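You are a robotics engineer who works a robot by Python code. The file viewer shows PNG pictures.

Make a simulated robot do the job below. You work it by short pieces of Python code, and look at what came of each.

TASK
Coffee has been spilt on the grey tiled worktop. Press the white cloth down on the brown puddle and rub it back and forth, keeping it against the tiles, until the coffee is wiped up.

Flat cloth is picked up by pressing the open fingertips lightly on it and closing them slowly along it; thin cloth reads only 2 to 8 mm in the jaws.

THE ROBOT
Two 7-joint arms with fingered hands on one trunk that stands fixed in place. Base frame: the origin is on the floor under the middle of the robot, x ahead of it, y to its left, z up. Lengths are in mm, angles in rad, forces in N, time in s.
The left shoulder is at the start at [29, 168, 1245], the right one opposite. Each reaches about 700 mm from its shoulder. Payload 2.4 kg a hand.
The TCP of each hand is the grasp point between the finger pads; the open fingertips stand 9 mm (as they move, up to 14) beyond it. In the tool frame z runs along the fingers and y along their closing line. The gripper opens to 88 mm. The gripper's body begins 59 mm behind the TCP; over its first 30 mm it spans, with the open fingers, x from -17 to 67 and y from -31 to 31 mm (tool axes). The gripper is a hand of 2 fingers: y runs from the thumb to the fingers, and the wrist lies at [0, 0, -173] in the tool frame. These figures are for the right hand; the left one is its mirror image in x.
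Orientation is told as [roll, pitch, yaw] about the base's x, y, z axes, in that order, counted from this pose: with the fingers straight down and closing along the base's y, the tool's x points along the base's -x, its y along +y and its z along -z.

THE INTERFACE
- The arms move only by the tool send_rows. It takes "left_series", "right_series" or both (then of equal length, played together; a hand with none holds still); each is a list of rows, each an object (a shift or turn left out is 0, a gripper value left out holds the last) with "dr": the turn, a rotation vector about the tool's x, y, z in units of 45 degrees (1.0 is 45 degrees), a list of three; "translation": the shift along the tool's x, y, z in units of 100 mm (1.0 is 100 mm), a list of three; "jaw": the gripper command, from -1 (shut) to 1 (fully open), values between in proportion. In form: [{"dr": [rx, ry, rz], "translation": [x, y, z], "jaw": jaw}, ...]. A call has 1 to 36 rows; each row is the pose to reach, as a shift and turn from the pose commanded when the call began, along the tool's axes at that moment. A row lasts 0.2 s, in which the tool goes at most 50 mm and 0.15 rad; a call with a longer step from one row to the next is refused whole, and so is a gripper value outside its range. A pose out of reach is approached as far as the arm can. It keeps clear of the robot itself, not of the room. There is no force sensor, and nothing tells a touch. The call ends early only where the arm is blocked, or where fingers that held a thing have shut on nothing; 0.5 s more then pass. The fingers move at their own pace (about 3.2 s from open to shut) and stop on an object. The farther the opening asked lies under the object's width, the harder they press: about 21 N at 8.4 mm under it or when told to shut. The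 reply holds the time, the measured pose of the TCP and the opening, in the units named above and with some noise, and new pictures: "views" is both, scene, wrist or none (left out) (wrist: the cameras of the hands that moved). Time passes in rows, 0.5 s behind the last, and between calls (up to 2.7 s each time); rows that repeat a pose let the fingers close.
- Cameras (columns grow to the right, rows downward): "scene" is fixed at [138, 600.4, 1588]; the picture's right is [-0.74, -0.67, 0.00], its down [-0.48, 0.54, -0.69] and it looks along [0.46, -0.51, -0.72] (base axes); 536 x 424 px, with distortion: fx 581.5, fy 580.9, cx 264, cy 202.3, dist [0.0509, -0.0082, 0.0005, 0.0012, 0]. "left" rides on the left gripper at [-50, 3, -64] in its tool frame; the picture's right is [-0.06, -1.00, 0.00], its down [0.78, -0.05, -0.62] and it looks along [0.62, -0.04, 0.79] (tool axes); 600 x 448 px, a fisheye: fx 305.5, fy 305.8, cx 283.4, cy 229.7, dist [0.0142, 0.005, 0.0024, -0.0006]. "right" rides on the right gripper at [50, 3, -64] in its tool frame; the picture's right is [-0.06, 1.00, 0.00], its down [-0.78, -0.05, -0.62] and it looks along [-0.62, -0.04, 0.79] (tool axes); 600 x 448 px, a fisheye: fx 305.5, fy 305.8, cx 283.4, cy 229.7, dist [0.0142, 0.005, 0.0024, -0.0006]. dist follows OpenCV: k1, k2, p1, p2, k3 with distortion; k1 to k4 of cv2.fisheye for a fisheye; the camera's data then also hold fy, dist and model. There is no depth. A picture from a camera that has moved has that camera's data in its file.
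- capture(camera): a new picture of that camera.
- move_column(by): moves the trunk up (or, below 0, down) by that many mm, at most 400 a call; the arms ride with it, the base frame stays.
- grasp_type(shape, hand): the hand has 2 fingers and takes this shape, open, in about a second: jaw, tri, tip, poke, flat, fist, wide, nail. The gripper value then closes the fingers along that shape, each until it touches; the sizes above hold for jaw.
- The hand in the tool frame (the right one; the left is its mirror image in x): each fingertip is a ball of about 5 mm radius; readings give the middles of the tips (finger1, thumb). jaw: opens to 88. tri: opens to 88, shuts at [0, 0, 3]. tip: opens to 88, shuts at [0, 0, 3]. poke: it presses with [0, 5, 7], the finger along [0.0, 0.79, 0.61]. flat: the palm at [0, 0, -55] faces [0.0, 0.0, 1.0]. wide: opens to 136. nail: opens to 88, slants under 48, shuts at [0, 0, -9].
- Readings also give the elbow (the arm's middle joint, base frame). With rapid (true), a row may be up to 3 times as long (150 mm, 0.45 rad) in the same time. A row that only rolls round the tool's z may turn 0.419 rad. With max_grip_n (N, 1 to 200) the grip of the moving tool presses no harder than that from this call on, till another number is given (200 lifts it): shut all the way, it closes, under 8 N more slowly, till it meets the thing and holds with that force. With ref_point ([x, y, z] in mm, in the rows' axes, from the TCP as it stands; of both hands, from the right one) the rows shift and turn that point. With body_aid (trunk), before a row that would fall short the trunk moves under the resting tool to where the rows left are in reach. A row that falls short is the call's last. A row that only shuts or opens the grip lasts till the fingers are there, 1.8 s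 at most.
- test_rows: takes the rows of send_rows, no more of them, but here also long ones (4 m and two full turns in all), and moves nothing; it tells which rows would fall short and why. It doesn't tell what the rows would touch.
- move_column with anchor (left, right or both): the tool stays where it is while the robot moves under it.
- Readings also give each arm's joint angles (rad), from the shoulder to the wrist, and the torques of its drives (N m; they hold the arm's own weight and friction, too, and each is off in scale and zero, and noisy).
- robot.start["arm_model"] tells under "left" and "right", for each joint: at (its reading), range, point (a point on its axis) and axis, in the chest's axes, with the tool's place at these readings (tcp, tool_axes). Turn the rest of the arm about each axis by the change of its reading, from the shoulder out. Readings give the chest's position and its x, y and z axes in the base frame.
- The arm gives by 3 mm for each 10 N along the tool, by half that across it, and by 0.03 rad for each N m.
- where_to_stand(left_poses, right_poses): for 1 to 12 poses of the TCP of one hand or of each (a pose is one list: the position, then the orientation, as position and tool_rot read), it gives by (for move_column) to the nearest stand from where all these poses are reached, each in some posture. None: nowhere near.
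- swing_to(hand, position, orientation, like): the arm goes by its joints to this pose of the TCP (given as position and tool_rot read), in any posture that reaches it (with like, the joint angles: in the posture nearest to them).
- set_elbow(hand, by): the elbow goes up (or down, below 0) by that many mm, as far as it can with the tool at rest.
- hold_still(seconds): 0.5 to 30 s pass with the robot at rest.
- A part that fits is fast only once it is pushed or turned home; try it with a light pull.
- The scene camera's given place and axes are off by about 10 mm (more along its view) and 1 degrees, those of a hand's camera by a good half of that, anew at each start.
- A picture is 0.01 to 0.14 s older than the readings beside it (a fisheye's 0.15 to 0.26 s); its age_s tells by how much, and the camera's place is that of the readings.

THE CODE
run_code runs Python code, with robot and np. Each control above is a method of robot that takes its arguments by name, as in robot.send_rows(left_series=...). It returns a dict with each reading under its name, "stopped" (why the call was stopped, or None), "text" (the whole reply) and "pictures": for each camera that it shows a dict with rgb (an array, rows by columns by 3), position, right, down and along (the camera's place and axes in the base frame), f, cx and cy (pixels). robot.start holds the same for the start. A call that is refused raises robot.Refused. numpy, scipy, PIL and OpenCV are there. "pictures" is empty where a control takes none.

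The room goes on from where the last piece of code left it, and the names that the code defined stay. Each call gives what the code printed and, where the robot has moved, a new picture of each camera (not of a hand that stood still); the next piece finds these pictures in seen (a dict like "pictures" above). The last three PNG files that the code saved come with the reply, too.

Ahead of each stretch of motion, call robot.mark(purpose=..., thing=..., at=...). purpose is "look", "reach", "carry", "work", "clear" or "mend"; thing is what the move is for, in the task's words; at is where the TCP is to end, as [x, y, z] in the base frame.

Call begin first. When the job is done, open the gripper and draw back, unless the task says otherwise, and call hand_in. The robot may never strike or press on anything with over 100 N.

Request:
begin()

```text
The code runs in /workdir/runs/start0.
time: 0.0
left_position: [296.7, 377.4, 1168.1]
left_tool_rot: [0.0, 0.0, 0.001]
left_finger_gap: 88.2
left_shape: jaw
left_fingertips: [[-0.5, 49.1, 3.2], [-0.2, -49.8, 2.4]]
left_joint angles: [0.801, 1.468, -0.333, 1.894, 1.637, -2.004, 1.963]
left_joint torques: [3.86, 8.45, 3.2, -0.14, 0.0, 0.05, 0.01]
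left_elbow: [72.4, 435.0, 1234.8]
right_position: [351.3, 71.1, 1099.1]
right_tool_rot: [-0.002, 0.0, 0.002]
right_finger_gap: 88.1
right_shape: jaw
right_fingertips: [[-0.1, 49.2, 3.7], [0.1, -48.7, 3.0]]
right_joint angles: [1.299, 0.042, -1.11, 1.627, 1.253, -2.014, -0.133]
right_joint torques: [8.82, -0.63, 3.31, 1.16, -0.04, 0.02, -0.07]
right_elbow: [291.6, -156.3, 1173.0]
trunk travel left (down, up): [-474.0, 376.0]
chest position: [13.8, 2.0, 1245.6]
chest axes: [[0.9992, 0.0003, -0.0399], [-0.0004, 1.0, -0.0019], [0.0399, 0.0019, 0.9992]]
at 0 s; pictures: scene, right, left
```

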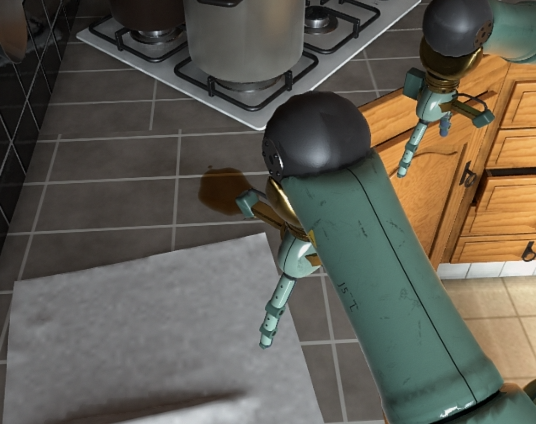

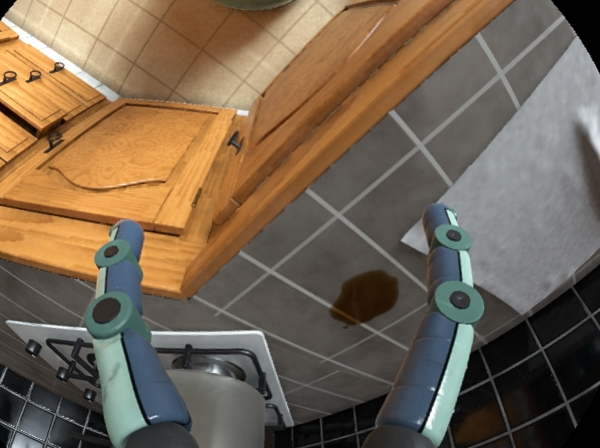

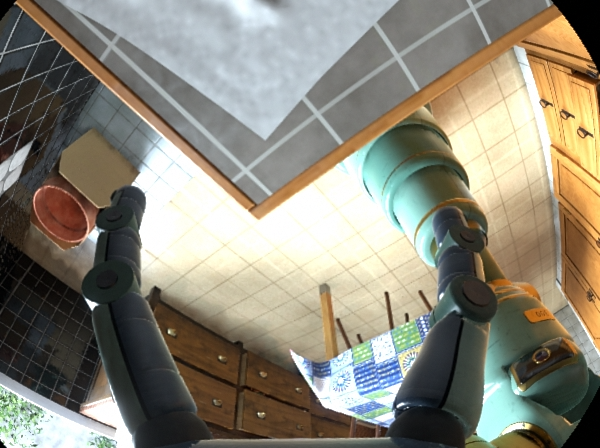

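```python
import numpy as np, cv2, json
from PIL import Image
S=robot.start
print(S.keys())
for k,p in S['pictures'].items():
    print(k,{a:b for a,b in p.items() if a!='rgb'})
    Image.fromarray(p['rgb']).resize((p['rgb'].shape[1]*2,p['rgb'].shape[0]*2),Image.LANCZOS).save(f'{k}0.png')
print(S['arm_model'])
```

```text
dict_keys(['stopped', 'text', 'time', 'left_position', 'left_tool_rot', 'left_finger_gap', 'left_shape', 'left_fingertips', 'left_joint angles', 'left_joint torques', 'left_elbow', 'right_position', 'right_tool_rot', 'right_finger_gap', 'right_shape', 'right_fingertips', 'right_joint angles', 'right_joint torques', 'right_elbow', 'trunk travel left (down, up)', 'chest position', 'chest axes', 'pictures', 'arm_model'])
scene {'position': array([ 138. ,  600.4, 1588. ]), 'right': array([-0.744 , -0.6682,  0.    ]), 'down': array([-0.484 ,  0.5389, -0.6895]), 'along': array([ 0.4607, -0.513 , -0.7243]), 'f': 581.5, 'cx': 264.0, 'cy': 202.3, 'fy': 580.9, 'dist': array([ 0.0509, -0.0082,  0.0005,  0.0012,  0.    ]), 'model': 'radial', 'age_s': 0.05}
right {'position': array([ 299.7,   73.7, 1163.4]), 'right': array([ 0.0618,  0.9981, -0.001 ]), 'down': array([ 0.785 , -0.0479,  0.6177]), 'along': array([ 0.6165, -0.0389, -0.7864]), 'f': 305.5, 'cx': 283.4, 'cy': 229.7, 'fy': 305.8, 'dist': array([ 0.0142,  0.005 ,  0.0024, -0.0006]), 'model': 'fisheye', 'age_s': 0.205}
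left {'position': array([ 346. ,  381.1, 1233.9]), 'right': array([ 6.300e-02, -9.981e-01,  2.000e-04]), 'down': array([-0.784 , -0.0493,  0.6189]), 'along': array([-0.6176, -0.0392, -0.7855]), 'f': 305.5, 'cx': 283.4, 'cy': 229.7, 'fy': 305.8, 'dist': array([ 0.0142,  0.005 ,  0.0024, -0.0006]), 'model': 'fisheye', 'age_s': 0.173}
{'left': {'at': [0.80146, 1.46782, -0.33353, 1.89403, 1.63764, -2.00416, 1.9635], 'range': [[-1.15192, 2.96706], [-0.40143, 2.56563], [-2.56563, 2.56563], [0.03491, 2.51327], [-2.86234, 2.86234], [-2.00713, 2.00713], [-3.00197, 3.00197]], 'point': [[16.3, 101.3, 0.5], [16.3, 165.4, 0.6], [22.3, 246.1, -5.0], [60.8, 433.5, -5.6], [136.0, 431.3, 32.7], [275.2, 372.1, 109.7], [277.5, 372.3, 54.7]], 'axis': [[0.0001, -1.0, -0.0019], [0.6936, -0.0013, 0.7204], [-0.0739, -0.9948, 0.0693], [0.4501, -0.0953, -0.8879], [-0.8203, 0.3487, -0.4533], [-0.3821, -0.9239, -0.0192], [-0.0417, -0.0035, 0.9991]], 'slides': [False, False, False, False, False, False, False], 'tcp': [282.4, 372.7, -63.3], 'tool_axes': [[-0.9991, -0.0001, -0.0417], [-0.0002, 1.0, 0.0035], [0.0417, 0.0035, -0.9991]]}, 'right': {'at': [1.29905, 0.04276, -1.10951, 1.62717, 1.25332, -2.01376, -0.13299], 'range': [[-1.15192, 2.96706], [-0.40143, 2.56563], [-2.56563, 2.56563], [0.03491, 2.51327], [-2.86234, 2.86234], [-2.00713, 2.00713], [-3.00197, 3.00197]], 'point': [[16.3, -106.1, 0.1], [16.3, -170.2, 0.0], [94.5, -173.6, -21.6], [281.1, -157.0, -60.2], [315.7, -85.3, -32.1], [332.8, 66.5, 41.7], [335.1, 66.7, -13.3]], 'axis': [[0.0001, -1.0, -0.0019], [-0.2655, 0.0018, -0.9641], [0.9632, -0.0421, -0.2654], [0.2195, -0.4463, 0.8675], [0.1005, 0.8948, 0.4349], [0.9905, -0.1314, 0.0416], [0.0422, 0.0019, -0.9991]], 'slides': [False, False, False, False, False, False, False], 'tcp': [340.1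, 66.9, -131.2], 'tool_axes': [[-0.9991, -0.0011, -0.0422], [-0.0012, 1.0, 0.0019], [0.0422, 0.0019, -0.9991]]}}
at 0 s; pictures: scene0.png, right0.png, left0.png
```

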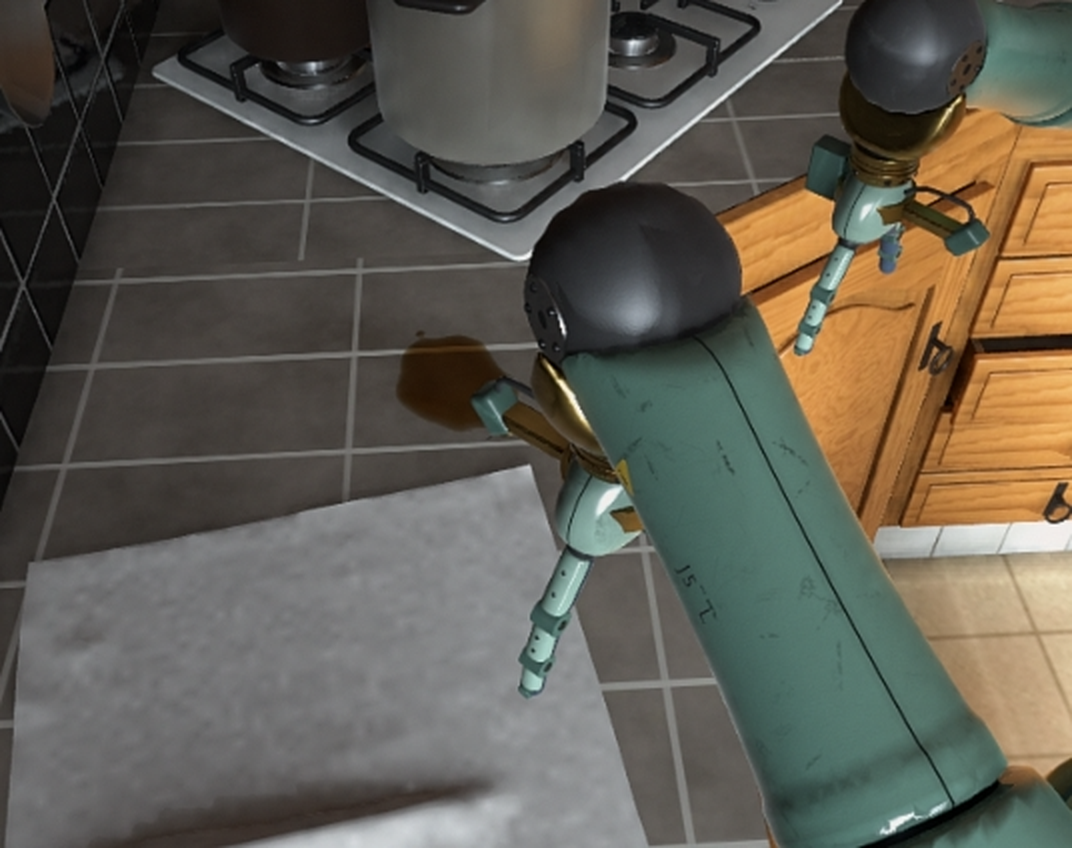

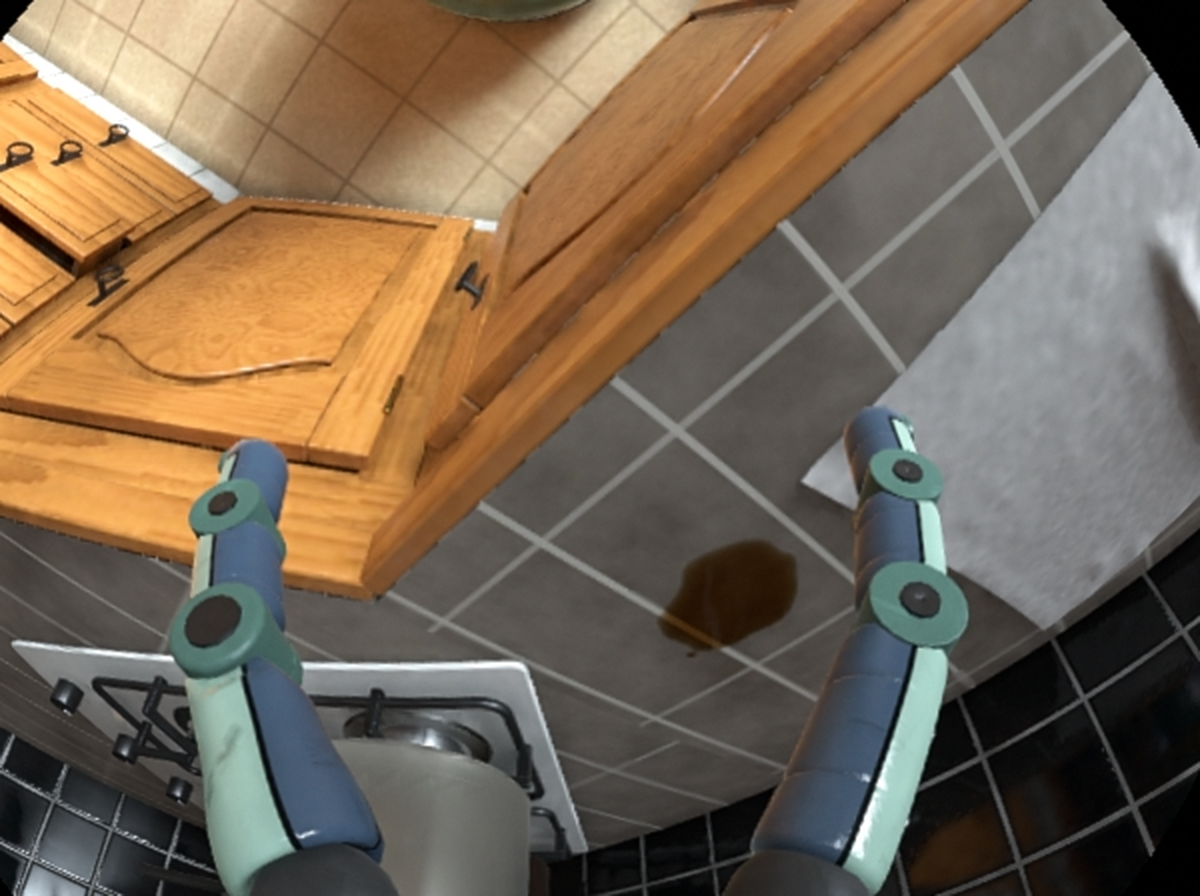

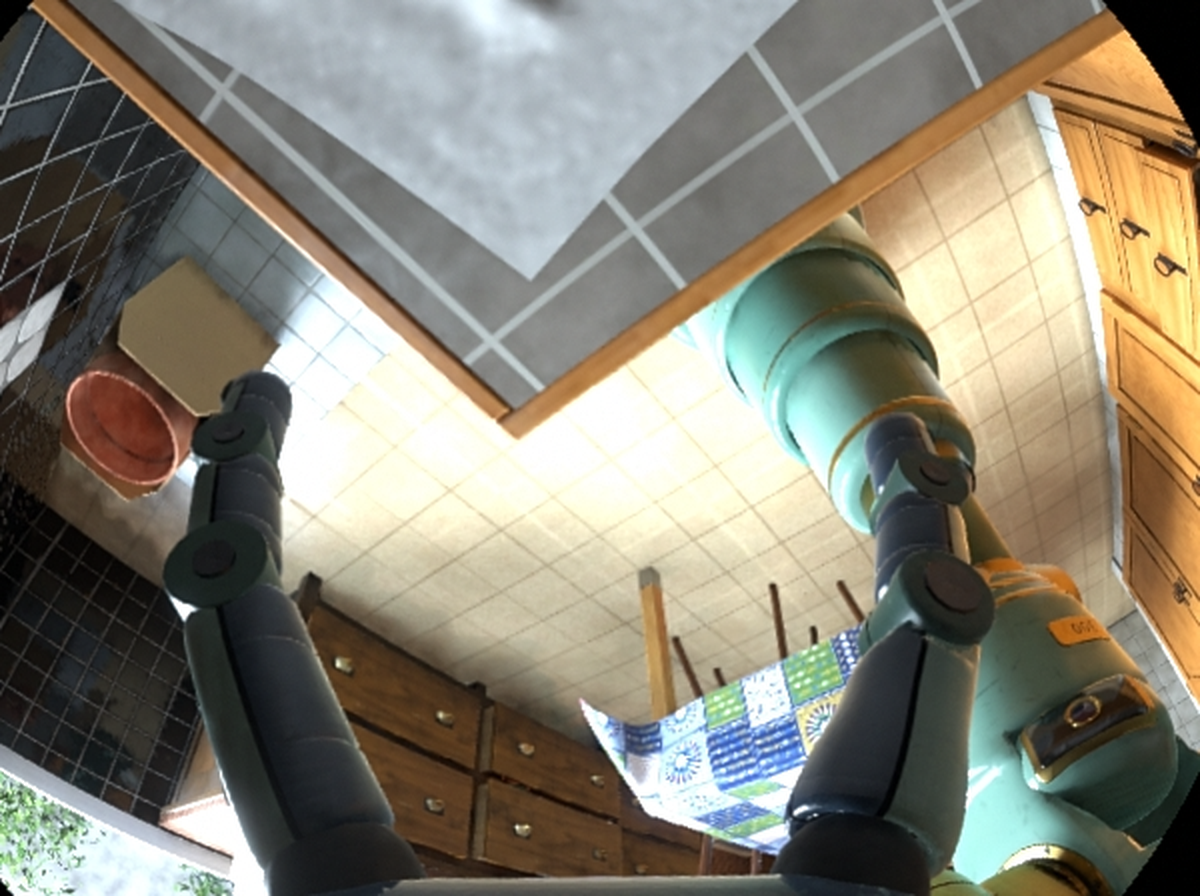

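```python
def ray(p,uv):
    K=np.array([[p['f'],0,p['cx']],[0,p['fy'],p['cy']],[0,0,1]])
    pt=np.array([[uv]],float)
    if p['model']=='fisheye':
        x=(uv[0]-p['cx'])/p['f']; y=(uv[1]-p['cy'])/p['fy']; td=np.hypot(x,y); t=td; k=p['dist']
        for _ in range(20): t=td/(1+k[0]*t**2+k[1]*t**4+k[2]*t**6+k[3]*t**8)
        v=np.array([np.sin(t)*x/td,np.sin(t)*y/td,np.cos(t)])
    else:
        n=cv2.undistortPoints(pt,K,p['dist'])[0,0]; v=np.array([n[0],n[1],1])
    d=v[0]*p['right']+v[1]*p['down']+v[2]*p['along']
    return np.array(p['position']),d/np.linalg.norm(d)
def proj(p,X):
    X=np.atleast_2d(X)-p['position']
    c=np.stack([X@p['right'],X@p['down'],X@p['along']],1)
    k=p['dist']
    if p['model']=='fisheye':
        r=np.hypot(c[:,0],c[:,1]); t=np.arctan2(r,c[:,2]); td=t*(1+k[0]*t**2+k[1]*t**4+k[2]*t**6+k[3]*t**8)
        x=td*c[:,0]/r;y=td*c[:,1]/r
    else:
        a=c[:,0]/c[:,2];b=c[:,1]/c[:,2];r2=a*a+b*b;s=1+k[0]*r2+k[1]*r2**2+k[4]*r2**3
        x=a*s+2*k[2]*a*b+k[3]*(r2+2*a*a);y=b*s+k[2]*(r2+2*b*b)+2*k[3]*a*b
    return np.stack([x*p['f']+p['cx'],y*p['fy']+p['cy']],1)
def tri(*rs):
    A=np.zeros((3,3));b=np.zeros(3)
    for o,d in rs:
        M=np.eye(3)-np.outer(d,d);A+=M;b+=M@o
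    X=np.linalg.solve(A,b)
    return X.round(1),[round(float(np.linalg.norm(np.cross(X-o,d))),1) for o,d in rs]
def onz(p,uv,z):
    o,d=ray(p,uv);return (o+d*(z-o[2])/d[2]).round(1)
P0=S['pictures'];sc,ri,le=P0['scene'],P0['right'],P0['left']
h=lambda a,b:((a-.5)/2,(b-.5)/2)
print('A',tri(ray(sc,h(529,465)),ray(ri,h(802,482))))
print('B',tri(ray(sc,h(29,562)),ray(ri,h(1044,629))))
print('drop',tri(ray(sc,h(420,334)),ray(ri,h(692,655))))
print('x',tri(ray(sc,h(665,683)),ray(ri,h(840,290))))
print('x',tri(ray(sc,h(665,683)),ray(ri,h(840,290)),ray(le,h(945,15))))
print('x',tri(ray(ri,h(1001,147)),ray(le,h(796,113))))
```

```text
A (array([509.1, 183.8, 931.8]), [4.4, 4.4])
B (array([710.8, 475.5, 925.1]), [4.7, 4.7])
drop (array([673.6, 137.2, 926.9]), [6.0, 6.0])
x (array([385.2, 213.9, 866.1]), [36.0, 36.0])
x (array([387.1, 202.2, 891.3]), [51.5, 24.4, 30.5])
x (array([328.1, 263.9, 918.6]), [0.3, 0.3])
at 0 s; pictures: none, as the robot has not moved
```

```python
def ortho(p,z,xr=(100,900),yr=(-100,750),s=1.0,grid=True):
    xs=np.arange(xr[1],xr[0],-1/s);ys=np.arange(yr[1],yr[0],-1/s)
    Y,X=np.meshgrid(ys,xs)
    pts=np.stack([X.ravel(),Y.ravel(),np.full(X.size,z)],1)
    uv=proj(p,pts).astype(np.float32).reshape(X.shape+(2,))
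    im=cv2.remap(p['rgb'],uv[...,0],uv[...,1],cv2.INTER_CUBIC)
    if grid:
        for x in range(int(np.ceil(xr[0]/100)*100),xr[1],100):
            r=int((xr[1]-x)*s);cv2.line(im,(0,r),(im.shape[1],r),(0,255,255),1);cv2.putText(im,f'x{x}',(2,r-2),0,.45,(255,255,0),1)
        for y in range(int(np.ceil(yr[0]/100)*100),yr[1],100):
            c=int((yr[1]-y)*s);cv2.line(im,(c,0),(c,im.shape[0]),(0,255,255),1);cv2.putText(im,f'y{y}',(c+2,12),0,.45,(255,255,0),1)
    return im
for k in P0: Image.fromarray(ortho(P0[k],922)).save(f'o_{k}.png')
```

```text
at 0 s; pictures: o_scene.png, o_right.png, o_left.png
```

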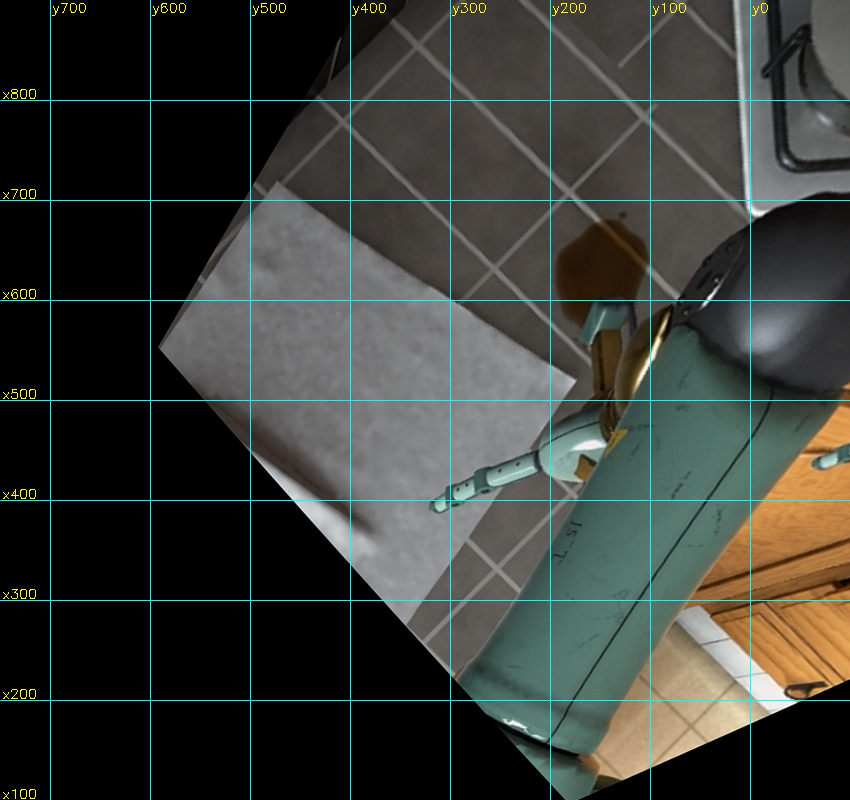

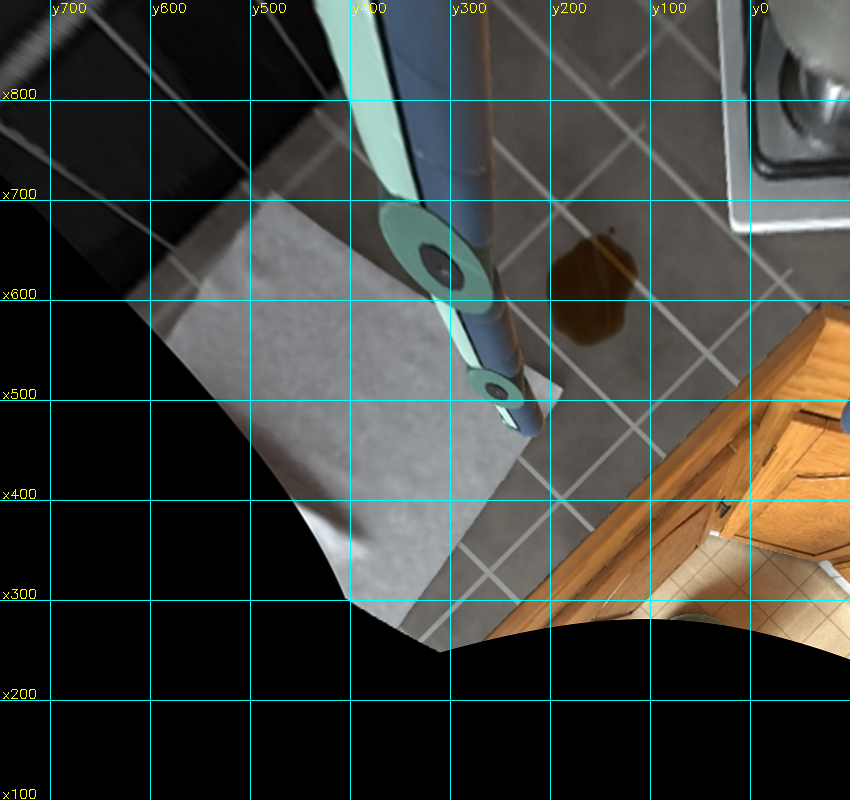

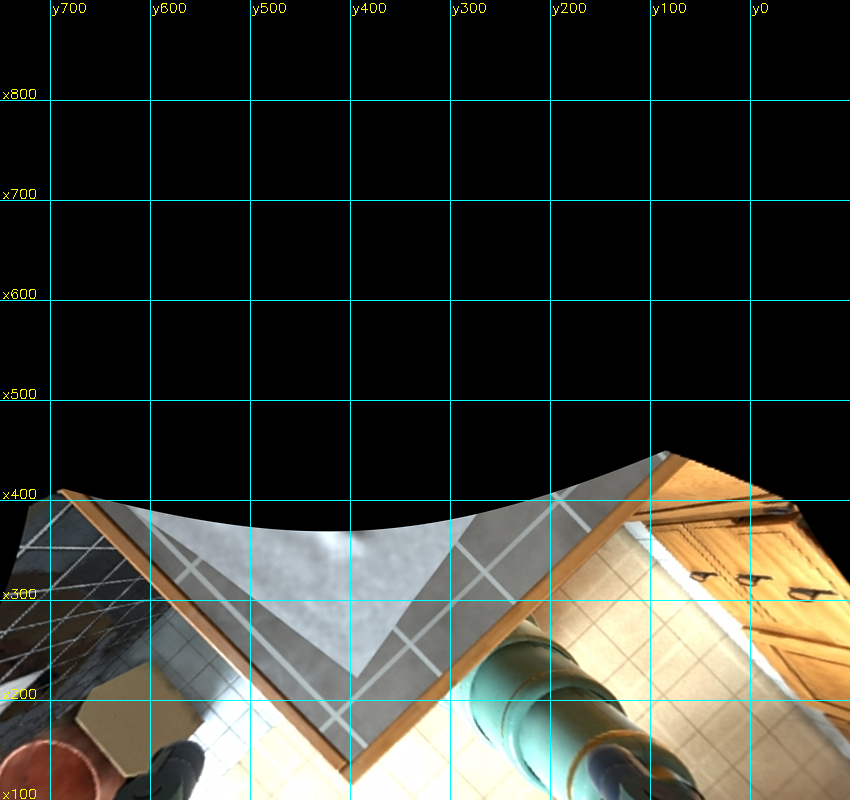

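```python
from scipy.spatial.transform import Rotation as Rot
R0=np.diag([-1.,1,-1])
def Rof(rpy): return Rot.from_euler('xyz',rpy).as_matrix()@R0
def rpyof(R): return Rot.from_matrix(R@R0.T).as_euler('xyz')
for tilt in (0,10,20,30,40,50):
    a=-np.radians(tilt)
    poses=[[x,y,930,0,a,0] for x,y in [(500,300),(550,160),(690,135),(620,90),(620,220)]]
    try:
        r=robot.where_to_stand(left_poses=poses); print(tilt,r['text'][:400])
    except Exception as e: print(tilt,e)
    try:
        r=robot.where_to_stand(left_poses=poses[:1]); print('  grip only',r['text'][:400])
    except Exception as e: print(tilt,e)
```

```text
0 by: None
  grip only by: -200.0
10 by: None
  grip only by: -200.0
20 by: None
  grip only by: -200.0
30 by: None
  grip only by: -100.0
40 by: None
  grip only by: -100.0
50 by: None
  grip only by: 0.0
at 0 s; pictures: scene
```

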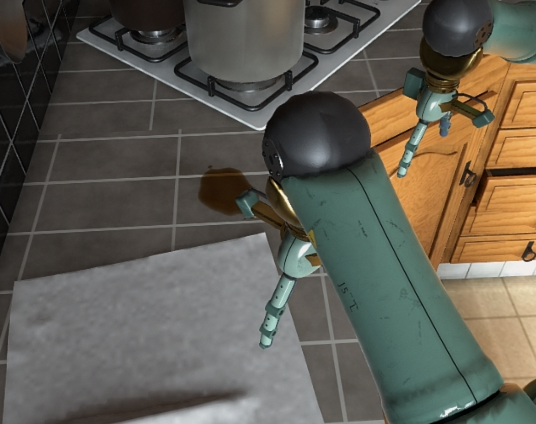

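```python
for tilt in (0,20,30,40,50,60,70):
    a=-np.radians(tilt);out=[]
    for x in (520,560,590,610,630,650,670,690):
        r=robot.where_to_stand(left_poses=[[x,150,930,0,a,0]]); out.append((x,r['by']))
    print(tilt,out)
AM=S['arm_model']['left']
pts=np.array(AM['point']);ax=np.array(AM['axis']);q0=np.array(AM['at']);rng=np.array(AM['range'])
def fk(q,full=False):
    P=np.vstack([pts,AM['tcp']]).copy();A=ax.copy();T=np.array(AM['tool_axes']).T.copy()
    for i in range(7):
        R=Rot.from_rotvec(A[i]/np.linalg.norm(A[i])*(q[i]-q0[i])).as_matrix()
        P[i+1:]=(P[i+1:]-P[i])@R.T+P[i];A[i+1:]=A[i+1:]@R.T;T=R@T
    return (P,A,T) if full else (P[-1],T)
q=q0.copy();q[3]=0.035
P,A,T=fk(q,True);print(np.linalg.norm(P[5]-P[1]))
for e in (0.2,0.3,0.4,0.5,0.6,0.8):
    q[3]=e;P,A,T=fk(q,True);print(e,np.linalg.norm(P[5]-P[1]))
```

```text
0 [(520, -200.0), (560, None), (590, None), (610, None), (630, None), (650, None), (670, None), (690, None)]
20 [(520, -200.0), (560, -200.0), (590, -200.0), (610, None), (630, None), (650, None), (670, None), (690, None)]
30 [(520, -100.0), (560, -200.0), (590, -200.0), (610, -200.0), (630, -200.0), (650, None), (670, None), (690, None)]
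40 [(520, 0.0), (560, -100.0), (590, -200.0), (610, -200.0), (630, -200.0), (650, -200.0), (670, None), (690, None)]
50 [(520, 0.0), (560, -100.0), (590, -200.0), (610, -300.0), (630, -300.0), (650, -300.0), (670, -300.0), (690, -300.0)]
60 [(520, 0.0), (560, -100.0), (590, -100.0), (610, -200.0), (630, -300.0), (650, -300.0), (670, -300.0), (690, -300.0)]
70 [(520, 0.0), (560, -100.0), (590, -100.0), (610, -200.0), (630, -200.0), (650, -300.0), (670, -300.0), (690, -300.0)]
520.8763582648402
0.2 522.8912372927365
0.3 522.3838886808242
0.4 520.5729235213571
0.5 517.4628900109041
0.6 513.0615996406202
0.8 500.43269251260574
at 0 s; pictures: scene
```

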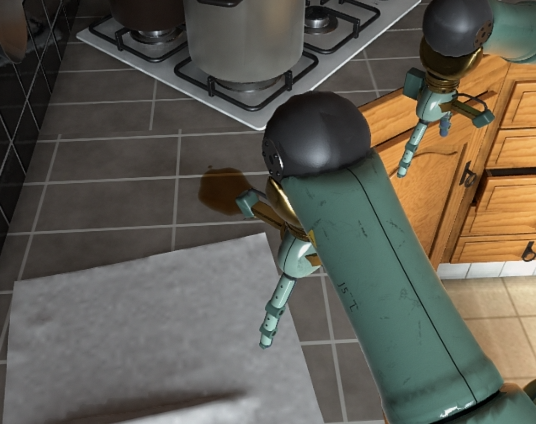

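```python
for z in (1245,1145,1045,945,845):
    lo,hi=650,900;by=None
    for _ in range(7):
        m=(lo+hi)/2
        r=robot.where_to_stand(left_poses=[[m,168,z,0,-np.pi/2+0.01,0]])
        if r['by'] is None: hi=m
        else: lo=m;by=r['by']
    print(z,lo,by)
cmd={'left':[np.array(S['left_position'],float),Rof([0,0,0])],'right':[np.array(S['right_position'],float),Rof([0,0,0])]}
def rows_of(hand,poses,jaws=None):
    p0,Rc=cmd[hand];out=[]
    for i,(p,R) in enumerate(poses):
        d={'translation':(Rc.T@(np.array(p)-p0)/100).tolist(),'dr':(Rot.from_matrix(Rc.T@R).as_rotvec()/(np.pi/4)).tolist()}
        if jaws is not None: d['jaw']=float(jaws[i])
        out.append(d)
    return out
def line(hand,p1,R1,n,start=None,ease=True):
    p0,Ra=start or cmd[hand];rv=Rot.from_matrix(Ra.T@R1).as_rotvec();o=[]
    for i in range(1,n+1):
        t=i/n
        s=(0.5*t+0.5*(0.5-0.5*np.cos(np.pi*t))) if ease else t
        o.append((p0+(np.array(p1)-p0)*s,Ra@Rot.from_rotvec(rv*s).as_matrix()))
    return o
Rg=Rof([0,-np.radians(40),0])
L=line('left',[495,295,1180],Rg,10);Rr=line('right',[320,-200,1130],Rof([0,0,0]),10)
r=robot.test_rows(left_series=rows_of('left',L),right_series=rows_of('right',Rr));print({k:v for k,v in r.items() if k!='pictures'})
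```

```text
1245 698.828125 0.0
1145 710.546875 -200.0
1045 728.125 -300.0
945 751.5625 -400.0
845 763.28125 -400.0
{'stopped': None, 'text': 'every row is in reach\nleft fingertips at the last pose, as now bent (base frame): [[495.0, 343.0, 1179.0], [495.0, 244.0, 1179.0]]\nright fingertips at the last pose, as now bent (base frame): [[318.0, -152.0, 1127.0], [319.0, -250.0, 1128.0]]', 'every row is in reach': '', 'left fingertips at the last pose, as now bent (base frame)': [[495.0, 343.0, 1179.0], [495.0, 244.0, 1179.0]], 'right fingertips at the last pose, as now bent (base frame)': [[318.0, -152.0, 1127.0], [319.0, -250.0, 1128.0]]}
at 0 s; pictures: scene
```

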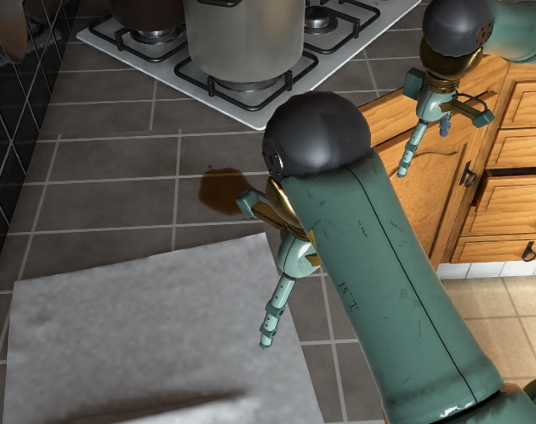

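```python
Rh=Rof([0,-np.pi/2+0.01,0])
L=line('left',[660,168,1245],Rh,16)+[(np.array([x,168,1245.]),Rh) for x in range(670,750,5)]
r=robot.test_rows(left_series=rows_of('left',L));print(r['text'])
for i,(p,_) in enumerate(L): print(i+1,p[0].round(),end='; ')
```

```text
left hand would fall short: row 30, 31, 32 (row 30: the arm is stretched; short by 8.0 mm and 0.0 rad; no clear posture reaches the last pose from here; with body_aid the robot looks for a place from which the rows are in reach)
left fingertips at the last pose, as now bent (base frame): [[746.0, 216.0, 1246.0], [746.0, 117.0, 1246.0]]
1 310.0; 2 326.0; 3 346.0; 4 369.0; 5 394.0; 6 421.0; 7 449.0; 8 478.0; 9 507.0; 10 536.0; 11 563.0; 12 588.0; 13 611.0; 14 630.0; 15 647.0; 16 660.0; 17 670.0; 18 675.0; 19 680.0; 20 685.0; 21 690.0; 22 695.0; 23 700.0; 24 705.0; 25 710.0; 26 715.0; 27 720.0; 28 725.0; 29 730.0; 30 735.0; 31 740.0; 32 745.0;
at 0 s; pictures: scene
```

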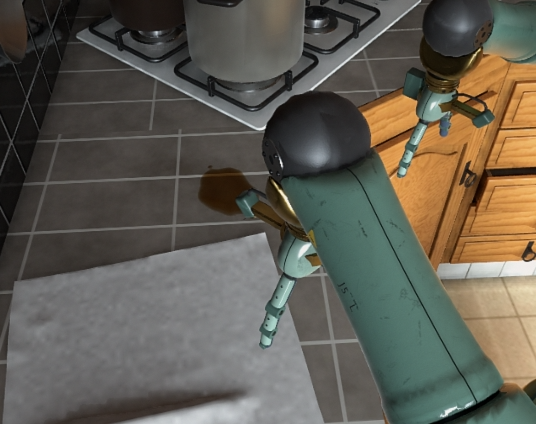

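```python
log=[]
def show(r,hands=('left',)):
    print('t',r['time'],'stopped',r['stopped'],'chest',r['chest position'])
    for hd in hands:
        print(hd,'pos',r[hd+'_position'],'cmd',cmd[hd][0].round(1),'rot',r[hd+'_tool_rot'],'gap',r[hd+'_finger_gap'],'elbow',r[hd+'_elbow'])
        print('   q',r[hd+'_joint angles'],'tau',r[hd+'_joint torques'],'tips',r[hd+'_fingertips'])
def go(L=None,Rr=None,jaws=None,**kw):
    a={}
    if L: a['left_series']=rows_of('left',L,jaws)
    if Rr: a['right_series']=rows_of('right',Rr)
    r=robot.send_rows(**a,**kw)
    if L: cmd['left']=[np.array(L[-1][0],float),L[-1][1]]
    if Rr: cmd['right']=[np.array(Rr[-1][0],float),Rr[-1][1]]
    log.append(r);show(r,[k for k,v in (('left',L),('right',Rr)) if v]);return r
def big(p,name,s=2): Image.fromarray(p['rgb']).resize((p['rgb'].shape[1]*s,p['rgb'].shape[0]*s),Image.LANCZOS).save(name)
robot.mark(purpose='reach',thing='white cloth',at=[495,295,929])
L=line('left',[475,297,1185],Rg,9);Rr=line('right',[320,-180,1150],Rof([0,0,0]),9)
r=go(L,Rr)
```

```text
t 3.0 stopped None chest [12.8, 1.2, 1246.1]
left pos [472.9, 294.7, 1187.2] cmd [ 475.  297. 1185.] rot [0.004, -0.695, -0.003] gap 88.2 elbow [168.1, 389.9, 1189.0]
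   q [1.059, 1.038, -0.548, 1.836, 1.038, -1.552, 2.07] tau [7.42, 4.7, 3.1, 0.21, -0.06, 0.14, -0.01] tips [[-0.5, 49.1, 3.2], [-0.2, -49.8, 2.4]]
right pos [318.9, -179.5, 1150.9] cmd [ 320. -180. 1150.] rot [-0.002, 0.001, 0.002] gap 88.1 elbow [190.1, -385.9, 1256.7]
   q [1.621, 1.035, -1.267, 2.149, 1.751, -1.831, -0.435] tau [6.75, 0.6, 3.59, 0.03, 0.03, -0.02, -0.05] tips [[-0.1, 49.2, 3.7], [0.4, -50.0, 2.5]]
at 3 s; pictures: scene, right, left
```

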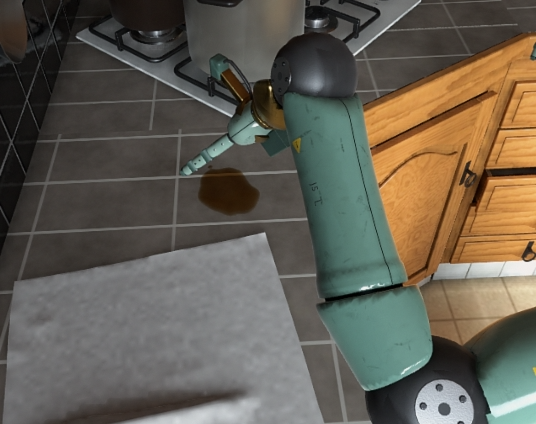

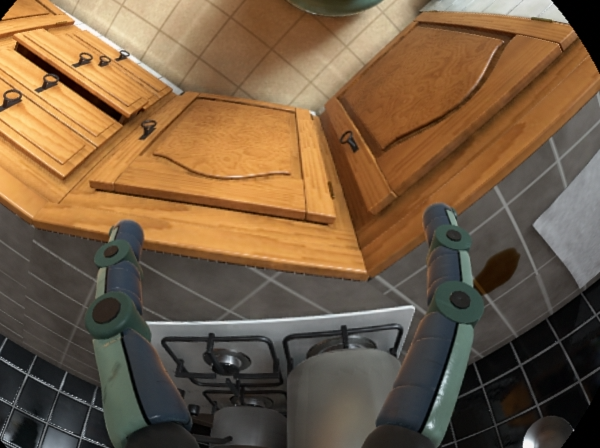

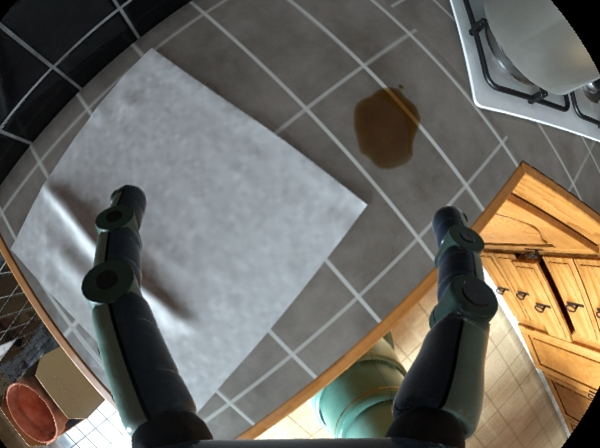

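```python
P1=dict(seen)
big(P1['left'],'l1.png');big(P1['scene'],'s1.png')
Image.fromarray(ortho(P1['left'],921)).save('o_l1.png')
```

```text
at 3 s; pictures: l1.png, s1.png, o_l1.png
```

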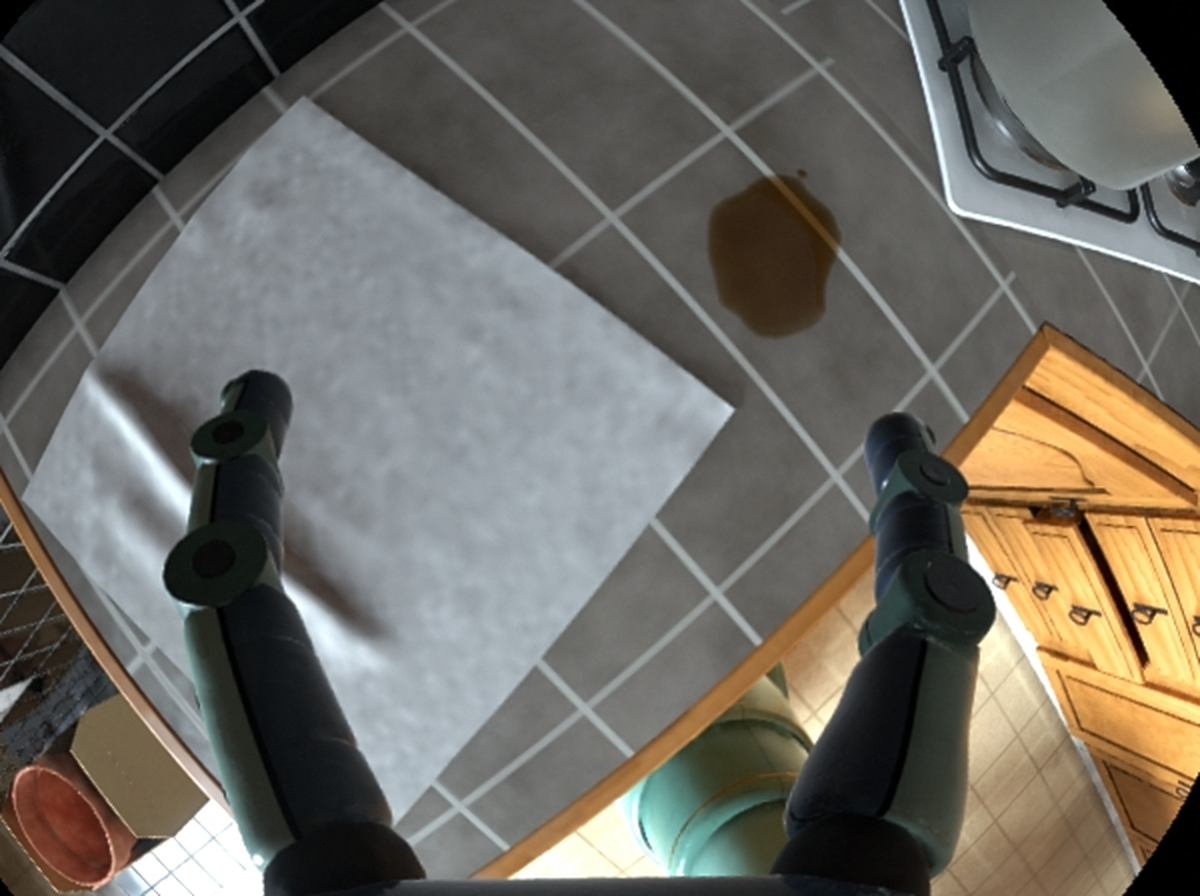

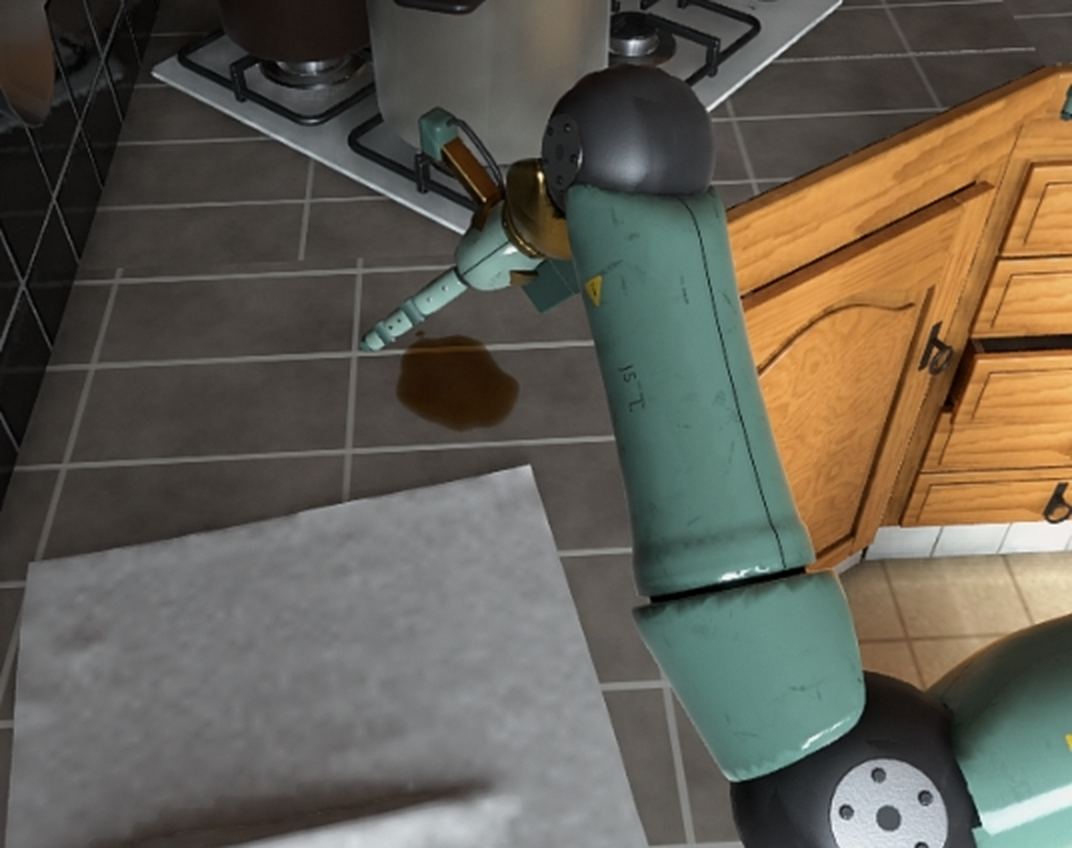

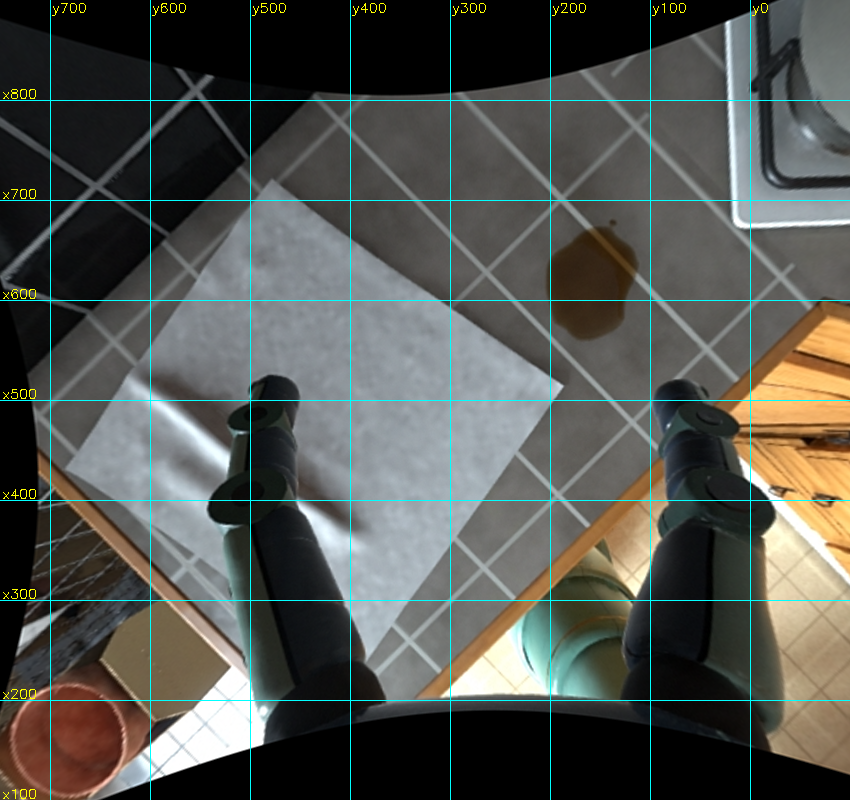

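```python
from scipy.optimize import least_squares
views={'s':(sc,'s'),'r0':(ri,'r'),'l0':(le,'l'),'l1':(P1['left'],'l')}
obs={'T1':dict(s=(665,683),r0=(1001,147),l0=(796,113),l1=(585,709)),
'T2':dict(r0=(840,290),l0=(945,15),l1=(716,593),s=(648,549)),
'T3':dict(r0=(675,430),l1=(836,476)),'T4':dict(r0=(540,543),l1=(933,372)),
'T5':dict(l0=(634,228),l1=(460,805)),'T6':dict(s=(356,354),r0=(757,665),l1=(727,131)),
'T7':dict(s=(350,451),l1=(612,216)),'drop':dict(s=(420,334),r0=(692,655),l1=(802,174)),
'A':dict(s=(529,465),r0=(802,482),l1=(735,409)),'B':dict(s=(29,562),r0=(1044,629),l1=(304,96))}
def corr(p,c):
    M=np.stack([p['right'],p['down'],p['along']],1);M2=M@Rot.from_rotvec(c[3:]).as_matrix()
    q=dict(p);q['position']=p['position']+M@c[:3];q['right'],q['down'],q['along']=M2.T;return q
def ba():
    names=list(obs)
    def un(x): return {'s':x[0:6],'r':x[6:12],'l':x[12:18]},x[18],x[19:].reshape(-1,2)
    def f(x):
        C,z,XY=un(x);res=[]
        for n,xy in zip(names,XY):
            for v,uv in obs[n].items():
                p,c=views[v];res+=list((proj(corr(p,C[c]),[*xy,z+(2 if n in 'AB' else 0)])[0]-h(*uv))/1.0)
        for c,sp,sr in (('s',8,.012),('r',4,.007),('l',4,.007)): res+=list(C[c][:3]/sp)+list(C[c][3:]/sr)
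        return np.array(res)
    x0=np.r_[np.zeros(18),921,np.concatenate([onz(views[list(obs[n])[-1]][0],h(*obs[n][list(obs[n])[-1]]),921)[:2] for n in names])]
    s=least_squares(f,x0,x_scale='jac');C,z,XY=un(s.x)
    print('z',z,'sd',np.sqrt(np.linalg.inv(s.jac.T@s.jac)[18,18]),'rms',np.sqrt(np.mean(s.fun**2)));print({k:v.round(3) for k,v in C.items()});print(dict(zip(names,XY.round(1).tolist())))
    return C,z
C,zt=ba()
# the box under the hand
o,d=ray(corr(P1['scene'],C['s']),h(540,311));X=o+d*(310-o[1])/d[1];print('box corner tool',Rg.T@(X-np.array([472.9,294.7,1187.2])))
def elbow_range(sh,tcp,R):
    w=np.array(tcp)-173*R[:,2];d=w-sh;D=np.linalg.norm(d);u=d/D;a=(272**2-251**2+D*D)/(2*D);rr=np.sqrt(max(272**2-a*a,0))
    side=np.cross([0,0,1],u);side/=np.linalg.norm(side);up=np.cross(u,side)
    return D.round(),[(ang,(sh+a*u+rr*(np.cos(np.radians(ang))*side+np.sin(np.radians(ang))*up)).round()) for ang in (-30,-15,0,15)]
print(elbow_range(np.array([29,168,1245.]),[473,295,1187],Rg))
print(elbow_range(np.array([47,168,1065.]),[495,295,928],Rg))
print(elbow_range(np.array([47,168,1065.]),[560,160,928],Rof([0,-np.radians(50),0])))
print(elbow_range(np.array([47,168,1065.]),[680,138,928],Rof([0,-np.radians(50),0])))
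```

```text
z 916.9864797395612 sd 4.564470413429277 rms 0.3933021309051221
{'s': array([-2.215e+00,  4.480e+00, -1.417e+00, -7.000e-03, -3.000e-03,
        1.100e-02]), 'r': array([-1.68e+00, -2.42e-01, -6.33e-01, -1.00e-03, -3.00e-03,  8.00e-03]), 'l': array([-4.06e-01, -4.70e-02, -1.97e+00, -3.00e-03,  1.00e-03, -7.00e-03])}
{'T1': [329.3, 264.6], 'T2': [403.4, 189.5], 'T3': [478.0, 114.2], 'T4': [552.6, 38.8], 'T5': [254.8, 340.5], 'T6': [704.1, 189.7], 'T7': [630.1, 264.6], 'drop': [680.6, 137.0], 'A': [515.3, 186.4], 'B': [720.2, 481.2]}
box corner tool [ 31.2679798   15.3        -82.33586369]
(np.float64(364.0), [(-30, array([ 169.,  395., 1194.])), (-15, array([ 154.,  410., 1238.])), (0, array([ 142.,  412., 1285.])), (15, array([ 135.,  402., 1333.]))])
(np.float64(360.0), [(-30, array([171., 390., 968.])), (-15, array([ 165.,  408., 1014.])), (0, array([ 163.,  414., 1063.])), (15, array([ 166.,  408., 1112.]))])
(np.float64(381.0), [(-30, array([249., 318., 962.])), (-15, array([ 252.,  336., 1005.])), (0, array([ 255.,  342., 1051.])), (15, array([ 258.,  336., 1097.]))])
(np.float64(502.0), [(-30, array([ 310.,  216., 1015.])), (-15, array([ 311.,  223., 1033.])), (0, array([ 313.,  225., 1052.])), (15, array([ 313.,  223., 1070.]))])
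at 3 s; pictures: none, as the robot has not moved
```

```python
robot.mark(purpose='reach',thing='white cloth',at=[495,295,926])
r=robot.set_elbow(hand='left',by=100);show(r)
if r['left_elbow'][2]>1250:
    r=robot.move_column(by=-180);show(r,('left','right'))
```

```text
t 4.8 stopped None chest [12.6, -0.2, 1245.1]
left pos [471.4, 295.4, 1186.3] cmd [ 475.  297. 1185.] rot [0.003, -0.695, -0.001] gap 88.2 elbow [139.5, 414.6, 1279.9]
   q [1.965, 1.229, -1.731, 1.834, 1.314, -1.145, 2.241] tau [5.84, -3.84, 3.77, -0.49, -0.02, 0.07, -0.01] tips [[-0.5, 49.1, 3.2], [-0.2, -49.8, 2.4]]
t 7.6 stopped None chest [33.3, -0.5, 1064.4]
left pos [472.4, 295.1, 1007.1] cmd [ 475.  297. 1185.] rot [0.004, -0.695, -0.003] gap 88.2 elbow [159.7, 414.1, 1041.2]
   q [1.319, 1.215, -0.82, 1.927, 1.173, -1.424, 2.178] tau [5.79, 4.05, 3.13, -0.19, -0.09, 0.19, -0.01] tips [[-0.5, 49.1, 3.2], [-0.2, -49.8, 2.4]]
right pos [318.2, -181.1, 971.2] cmd [ 320. -180. 1150.] rot [-0.002, 0.0, 0.002] gap 88.1 elbow [216.6, -383.4, 1034.1]
   q [1.417, 0.993, -0.894, 2.236, 1.733, -2.014, -0.346] tau [5.67, 1.85, 2.95, -0.2, -0.12, 0.09, -0.13] tips [[-0.1, 49.2, 3.7], [0.4, -50.0, 2.5]]
at 8 s; pictures: scene, right, left
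```

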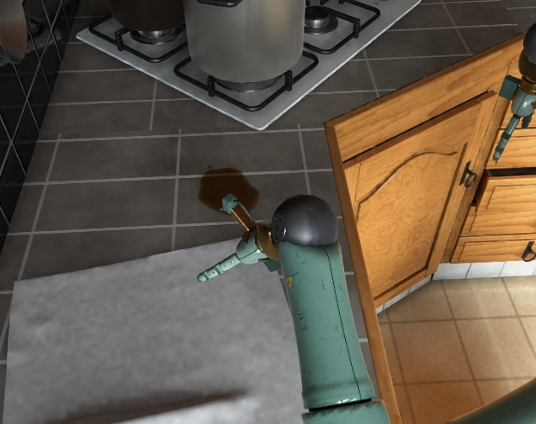

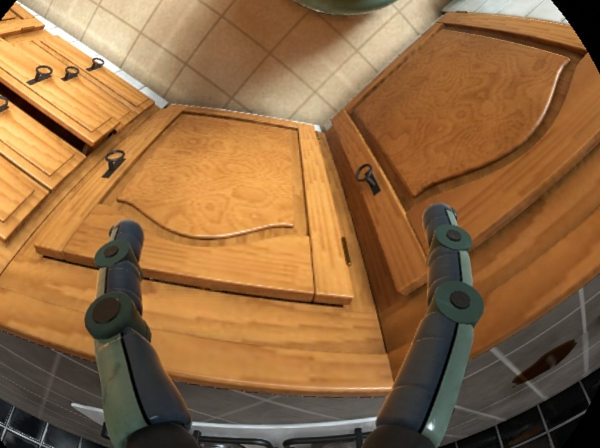

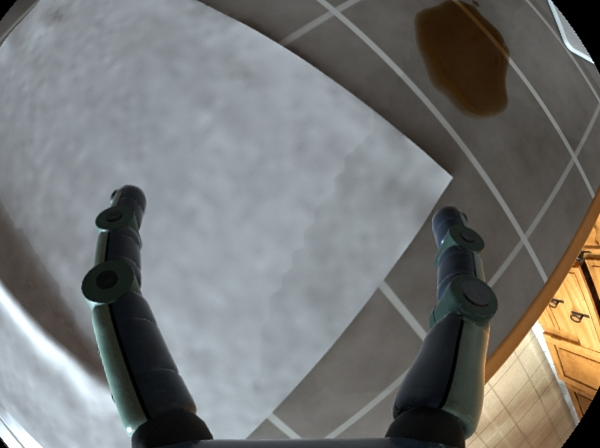

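```python
cmd['left'][0]=cmd['left'][0]-[0,0,180];cmd['right'][0]=cmd['right'][0]-[0,0,180]
P2=dict(seen);big(P2['left'],'l2.png');big(P2['scene'],'s2.png')
print(proj(corr(P2['left'],C['l']),[[403.4,189.5,917],[478,114.2,917],[552.6,38.8,917],[630.1,264.6,917],[515.3,186.4,919]])*2+.5)
```

```text
[[ 866.71677604  690.30166997]
 [1046.89144935  474.820192  ]
 [1146.90793272  313.74133288]
 [ 668.59892246   24.62710646]
 [ 899.57146281  349.73171154]]
at 8 s; pictures: l2.png, s2.png
```

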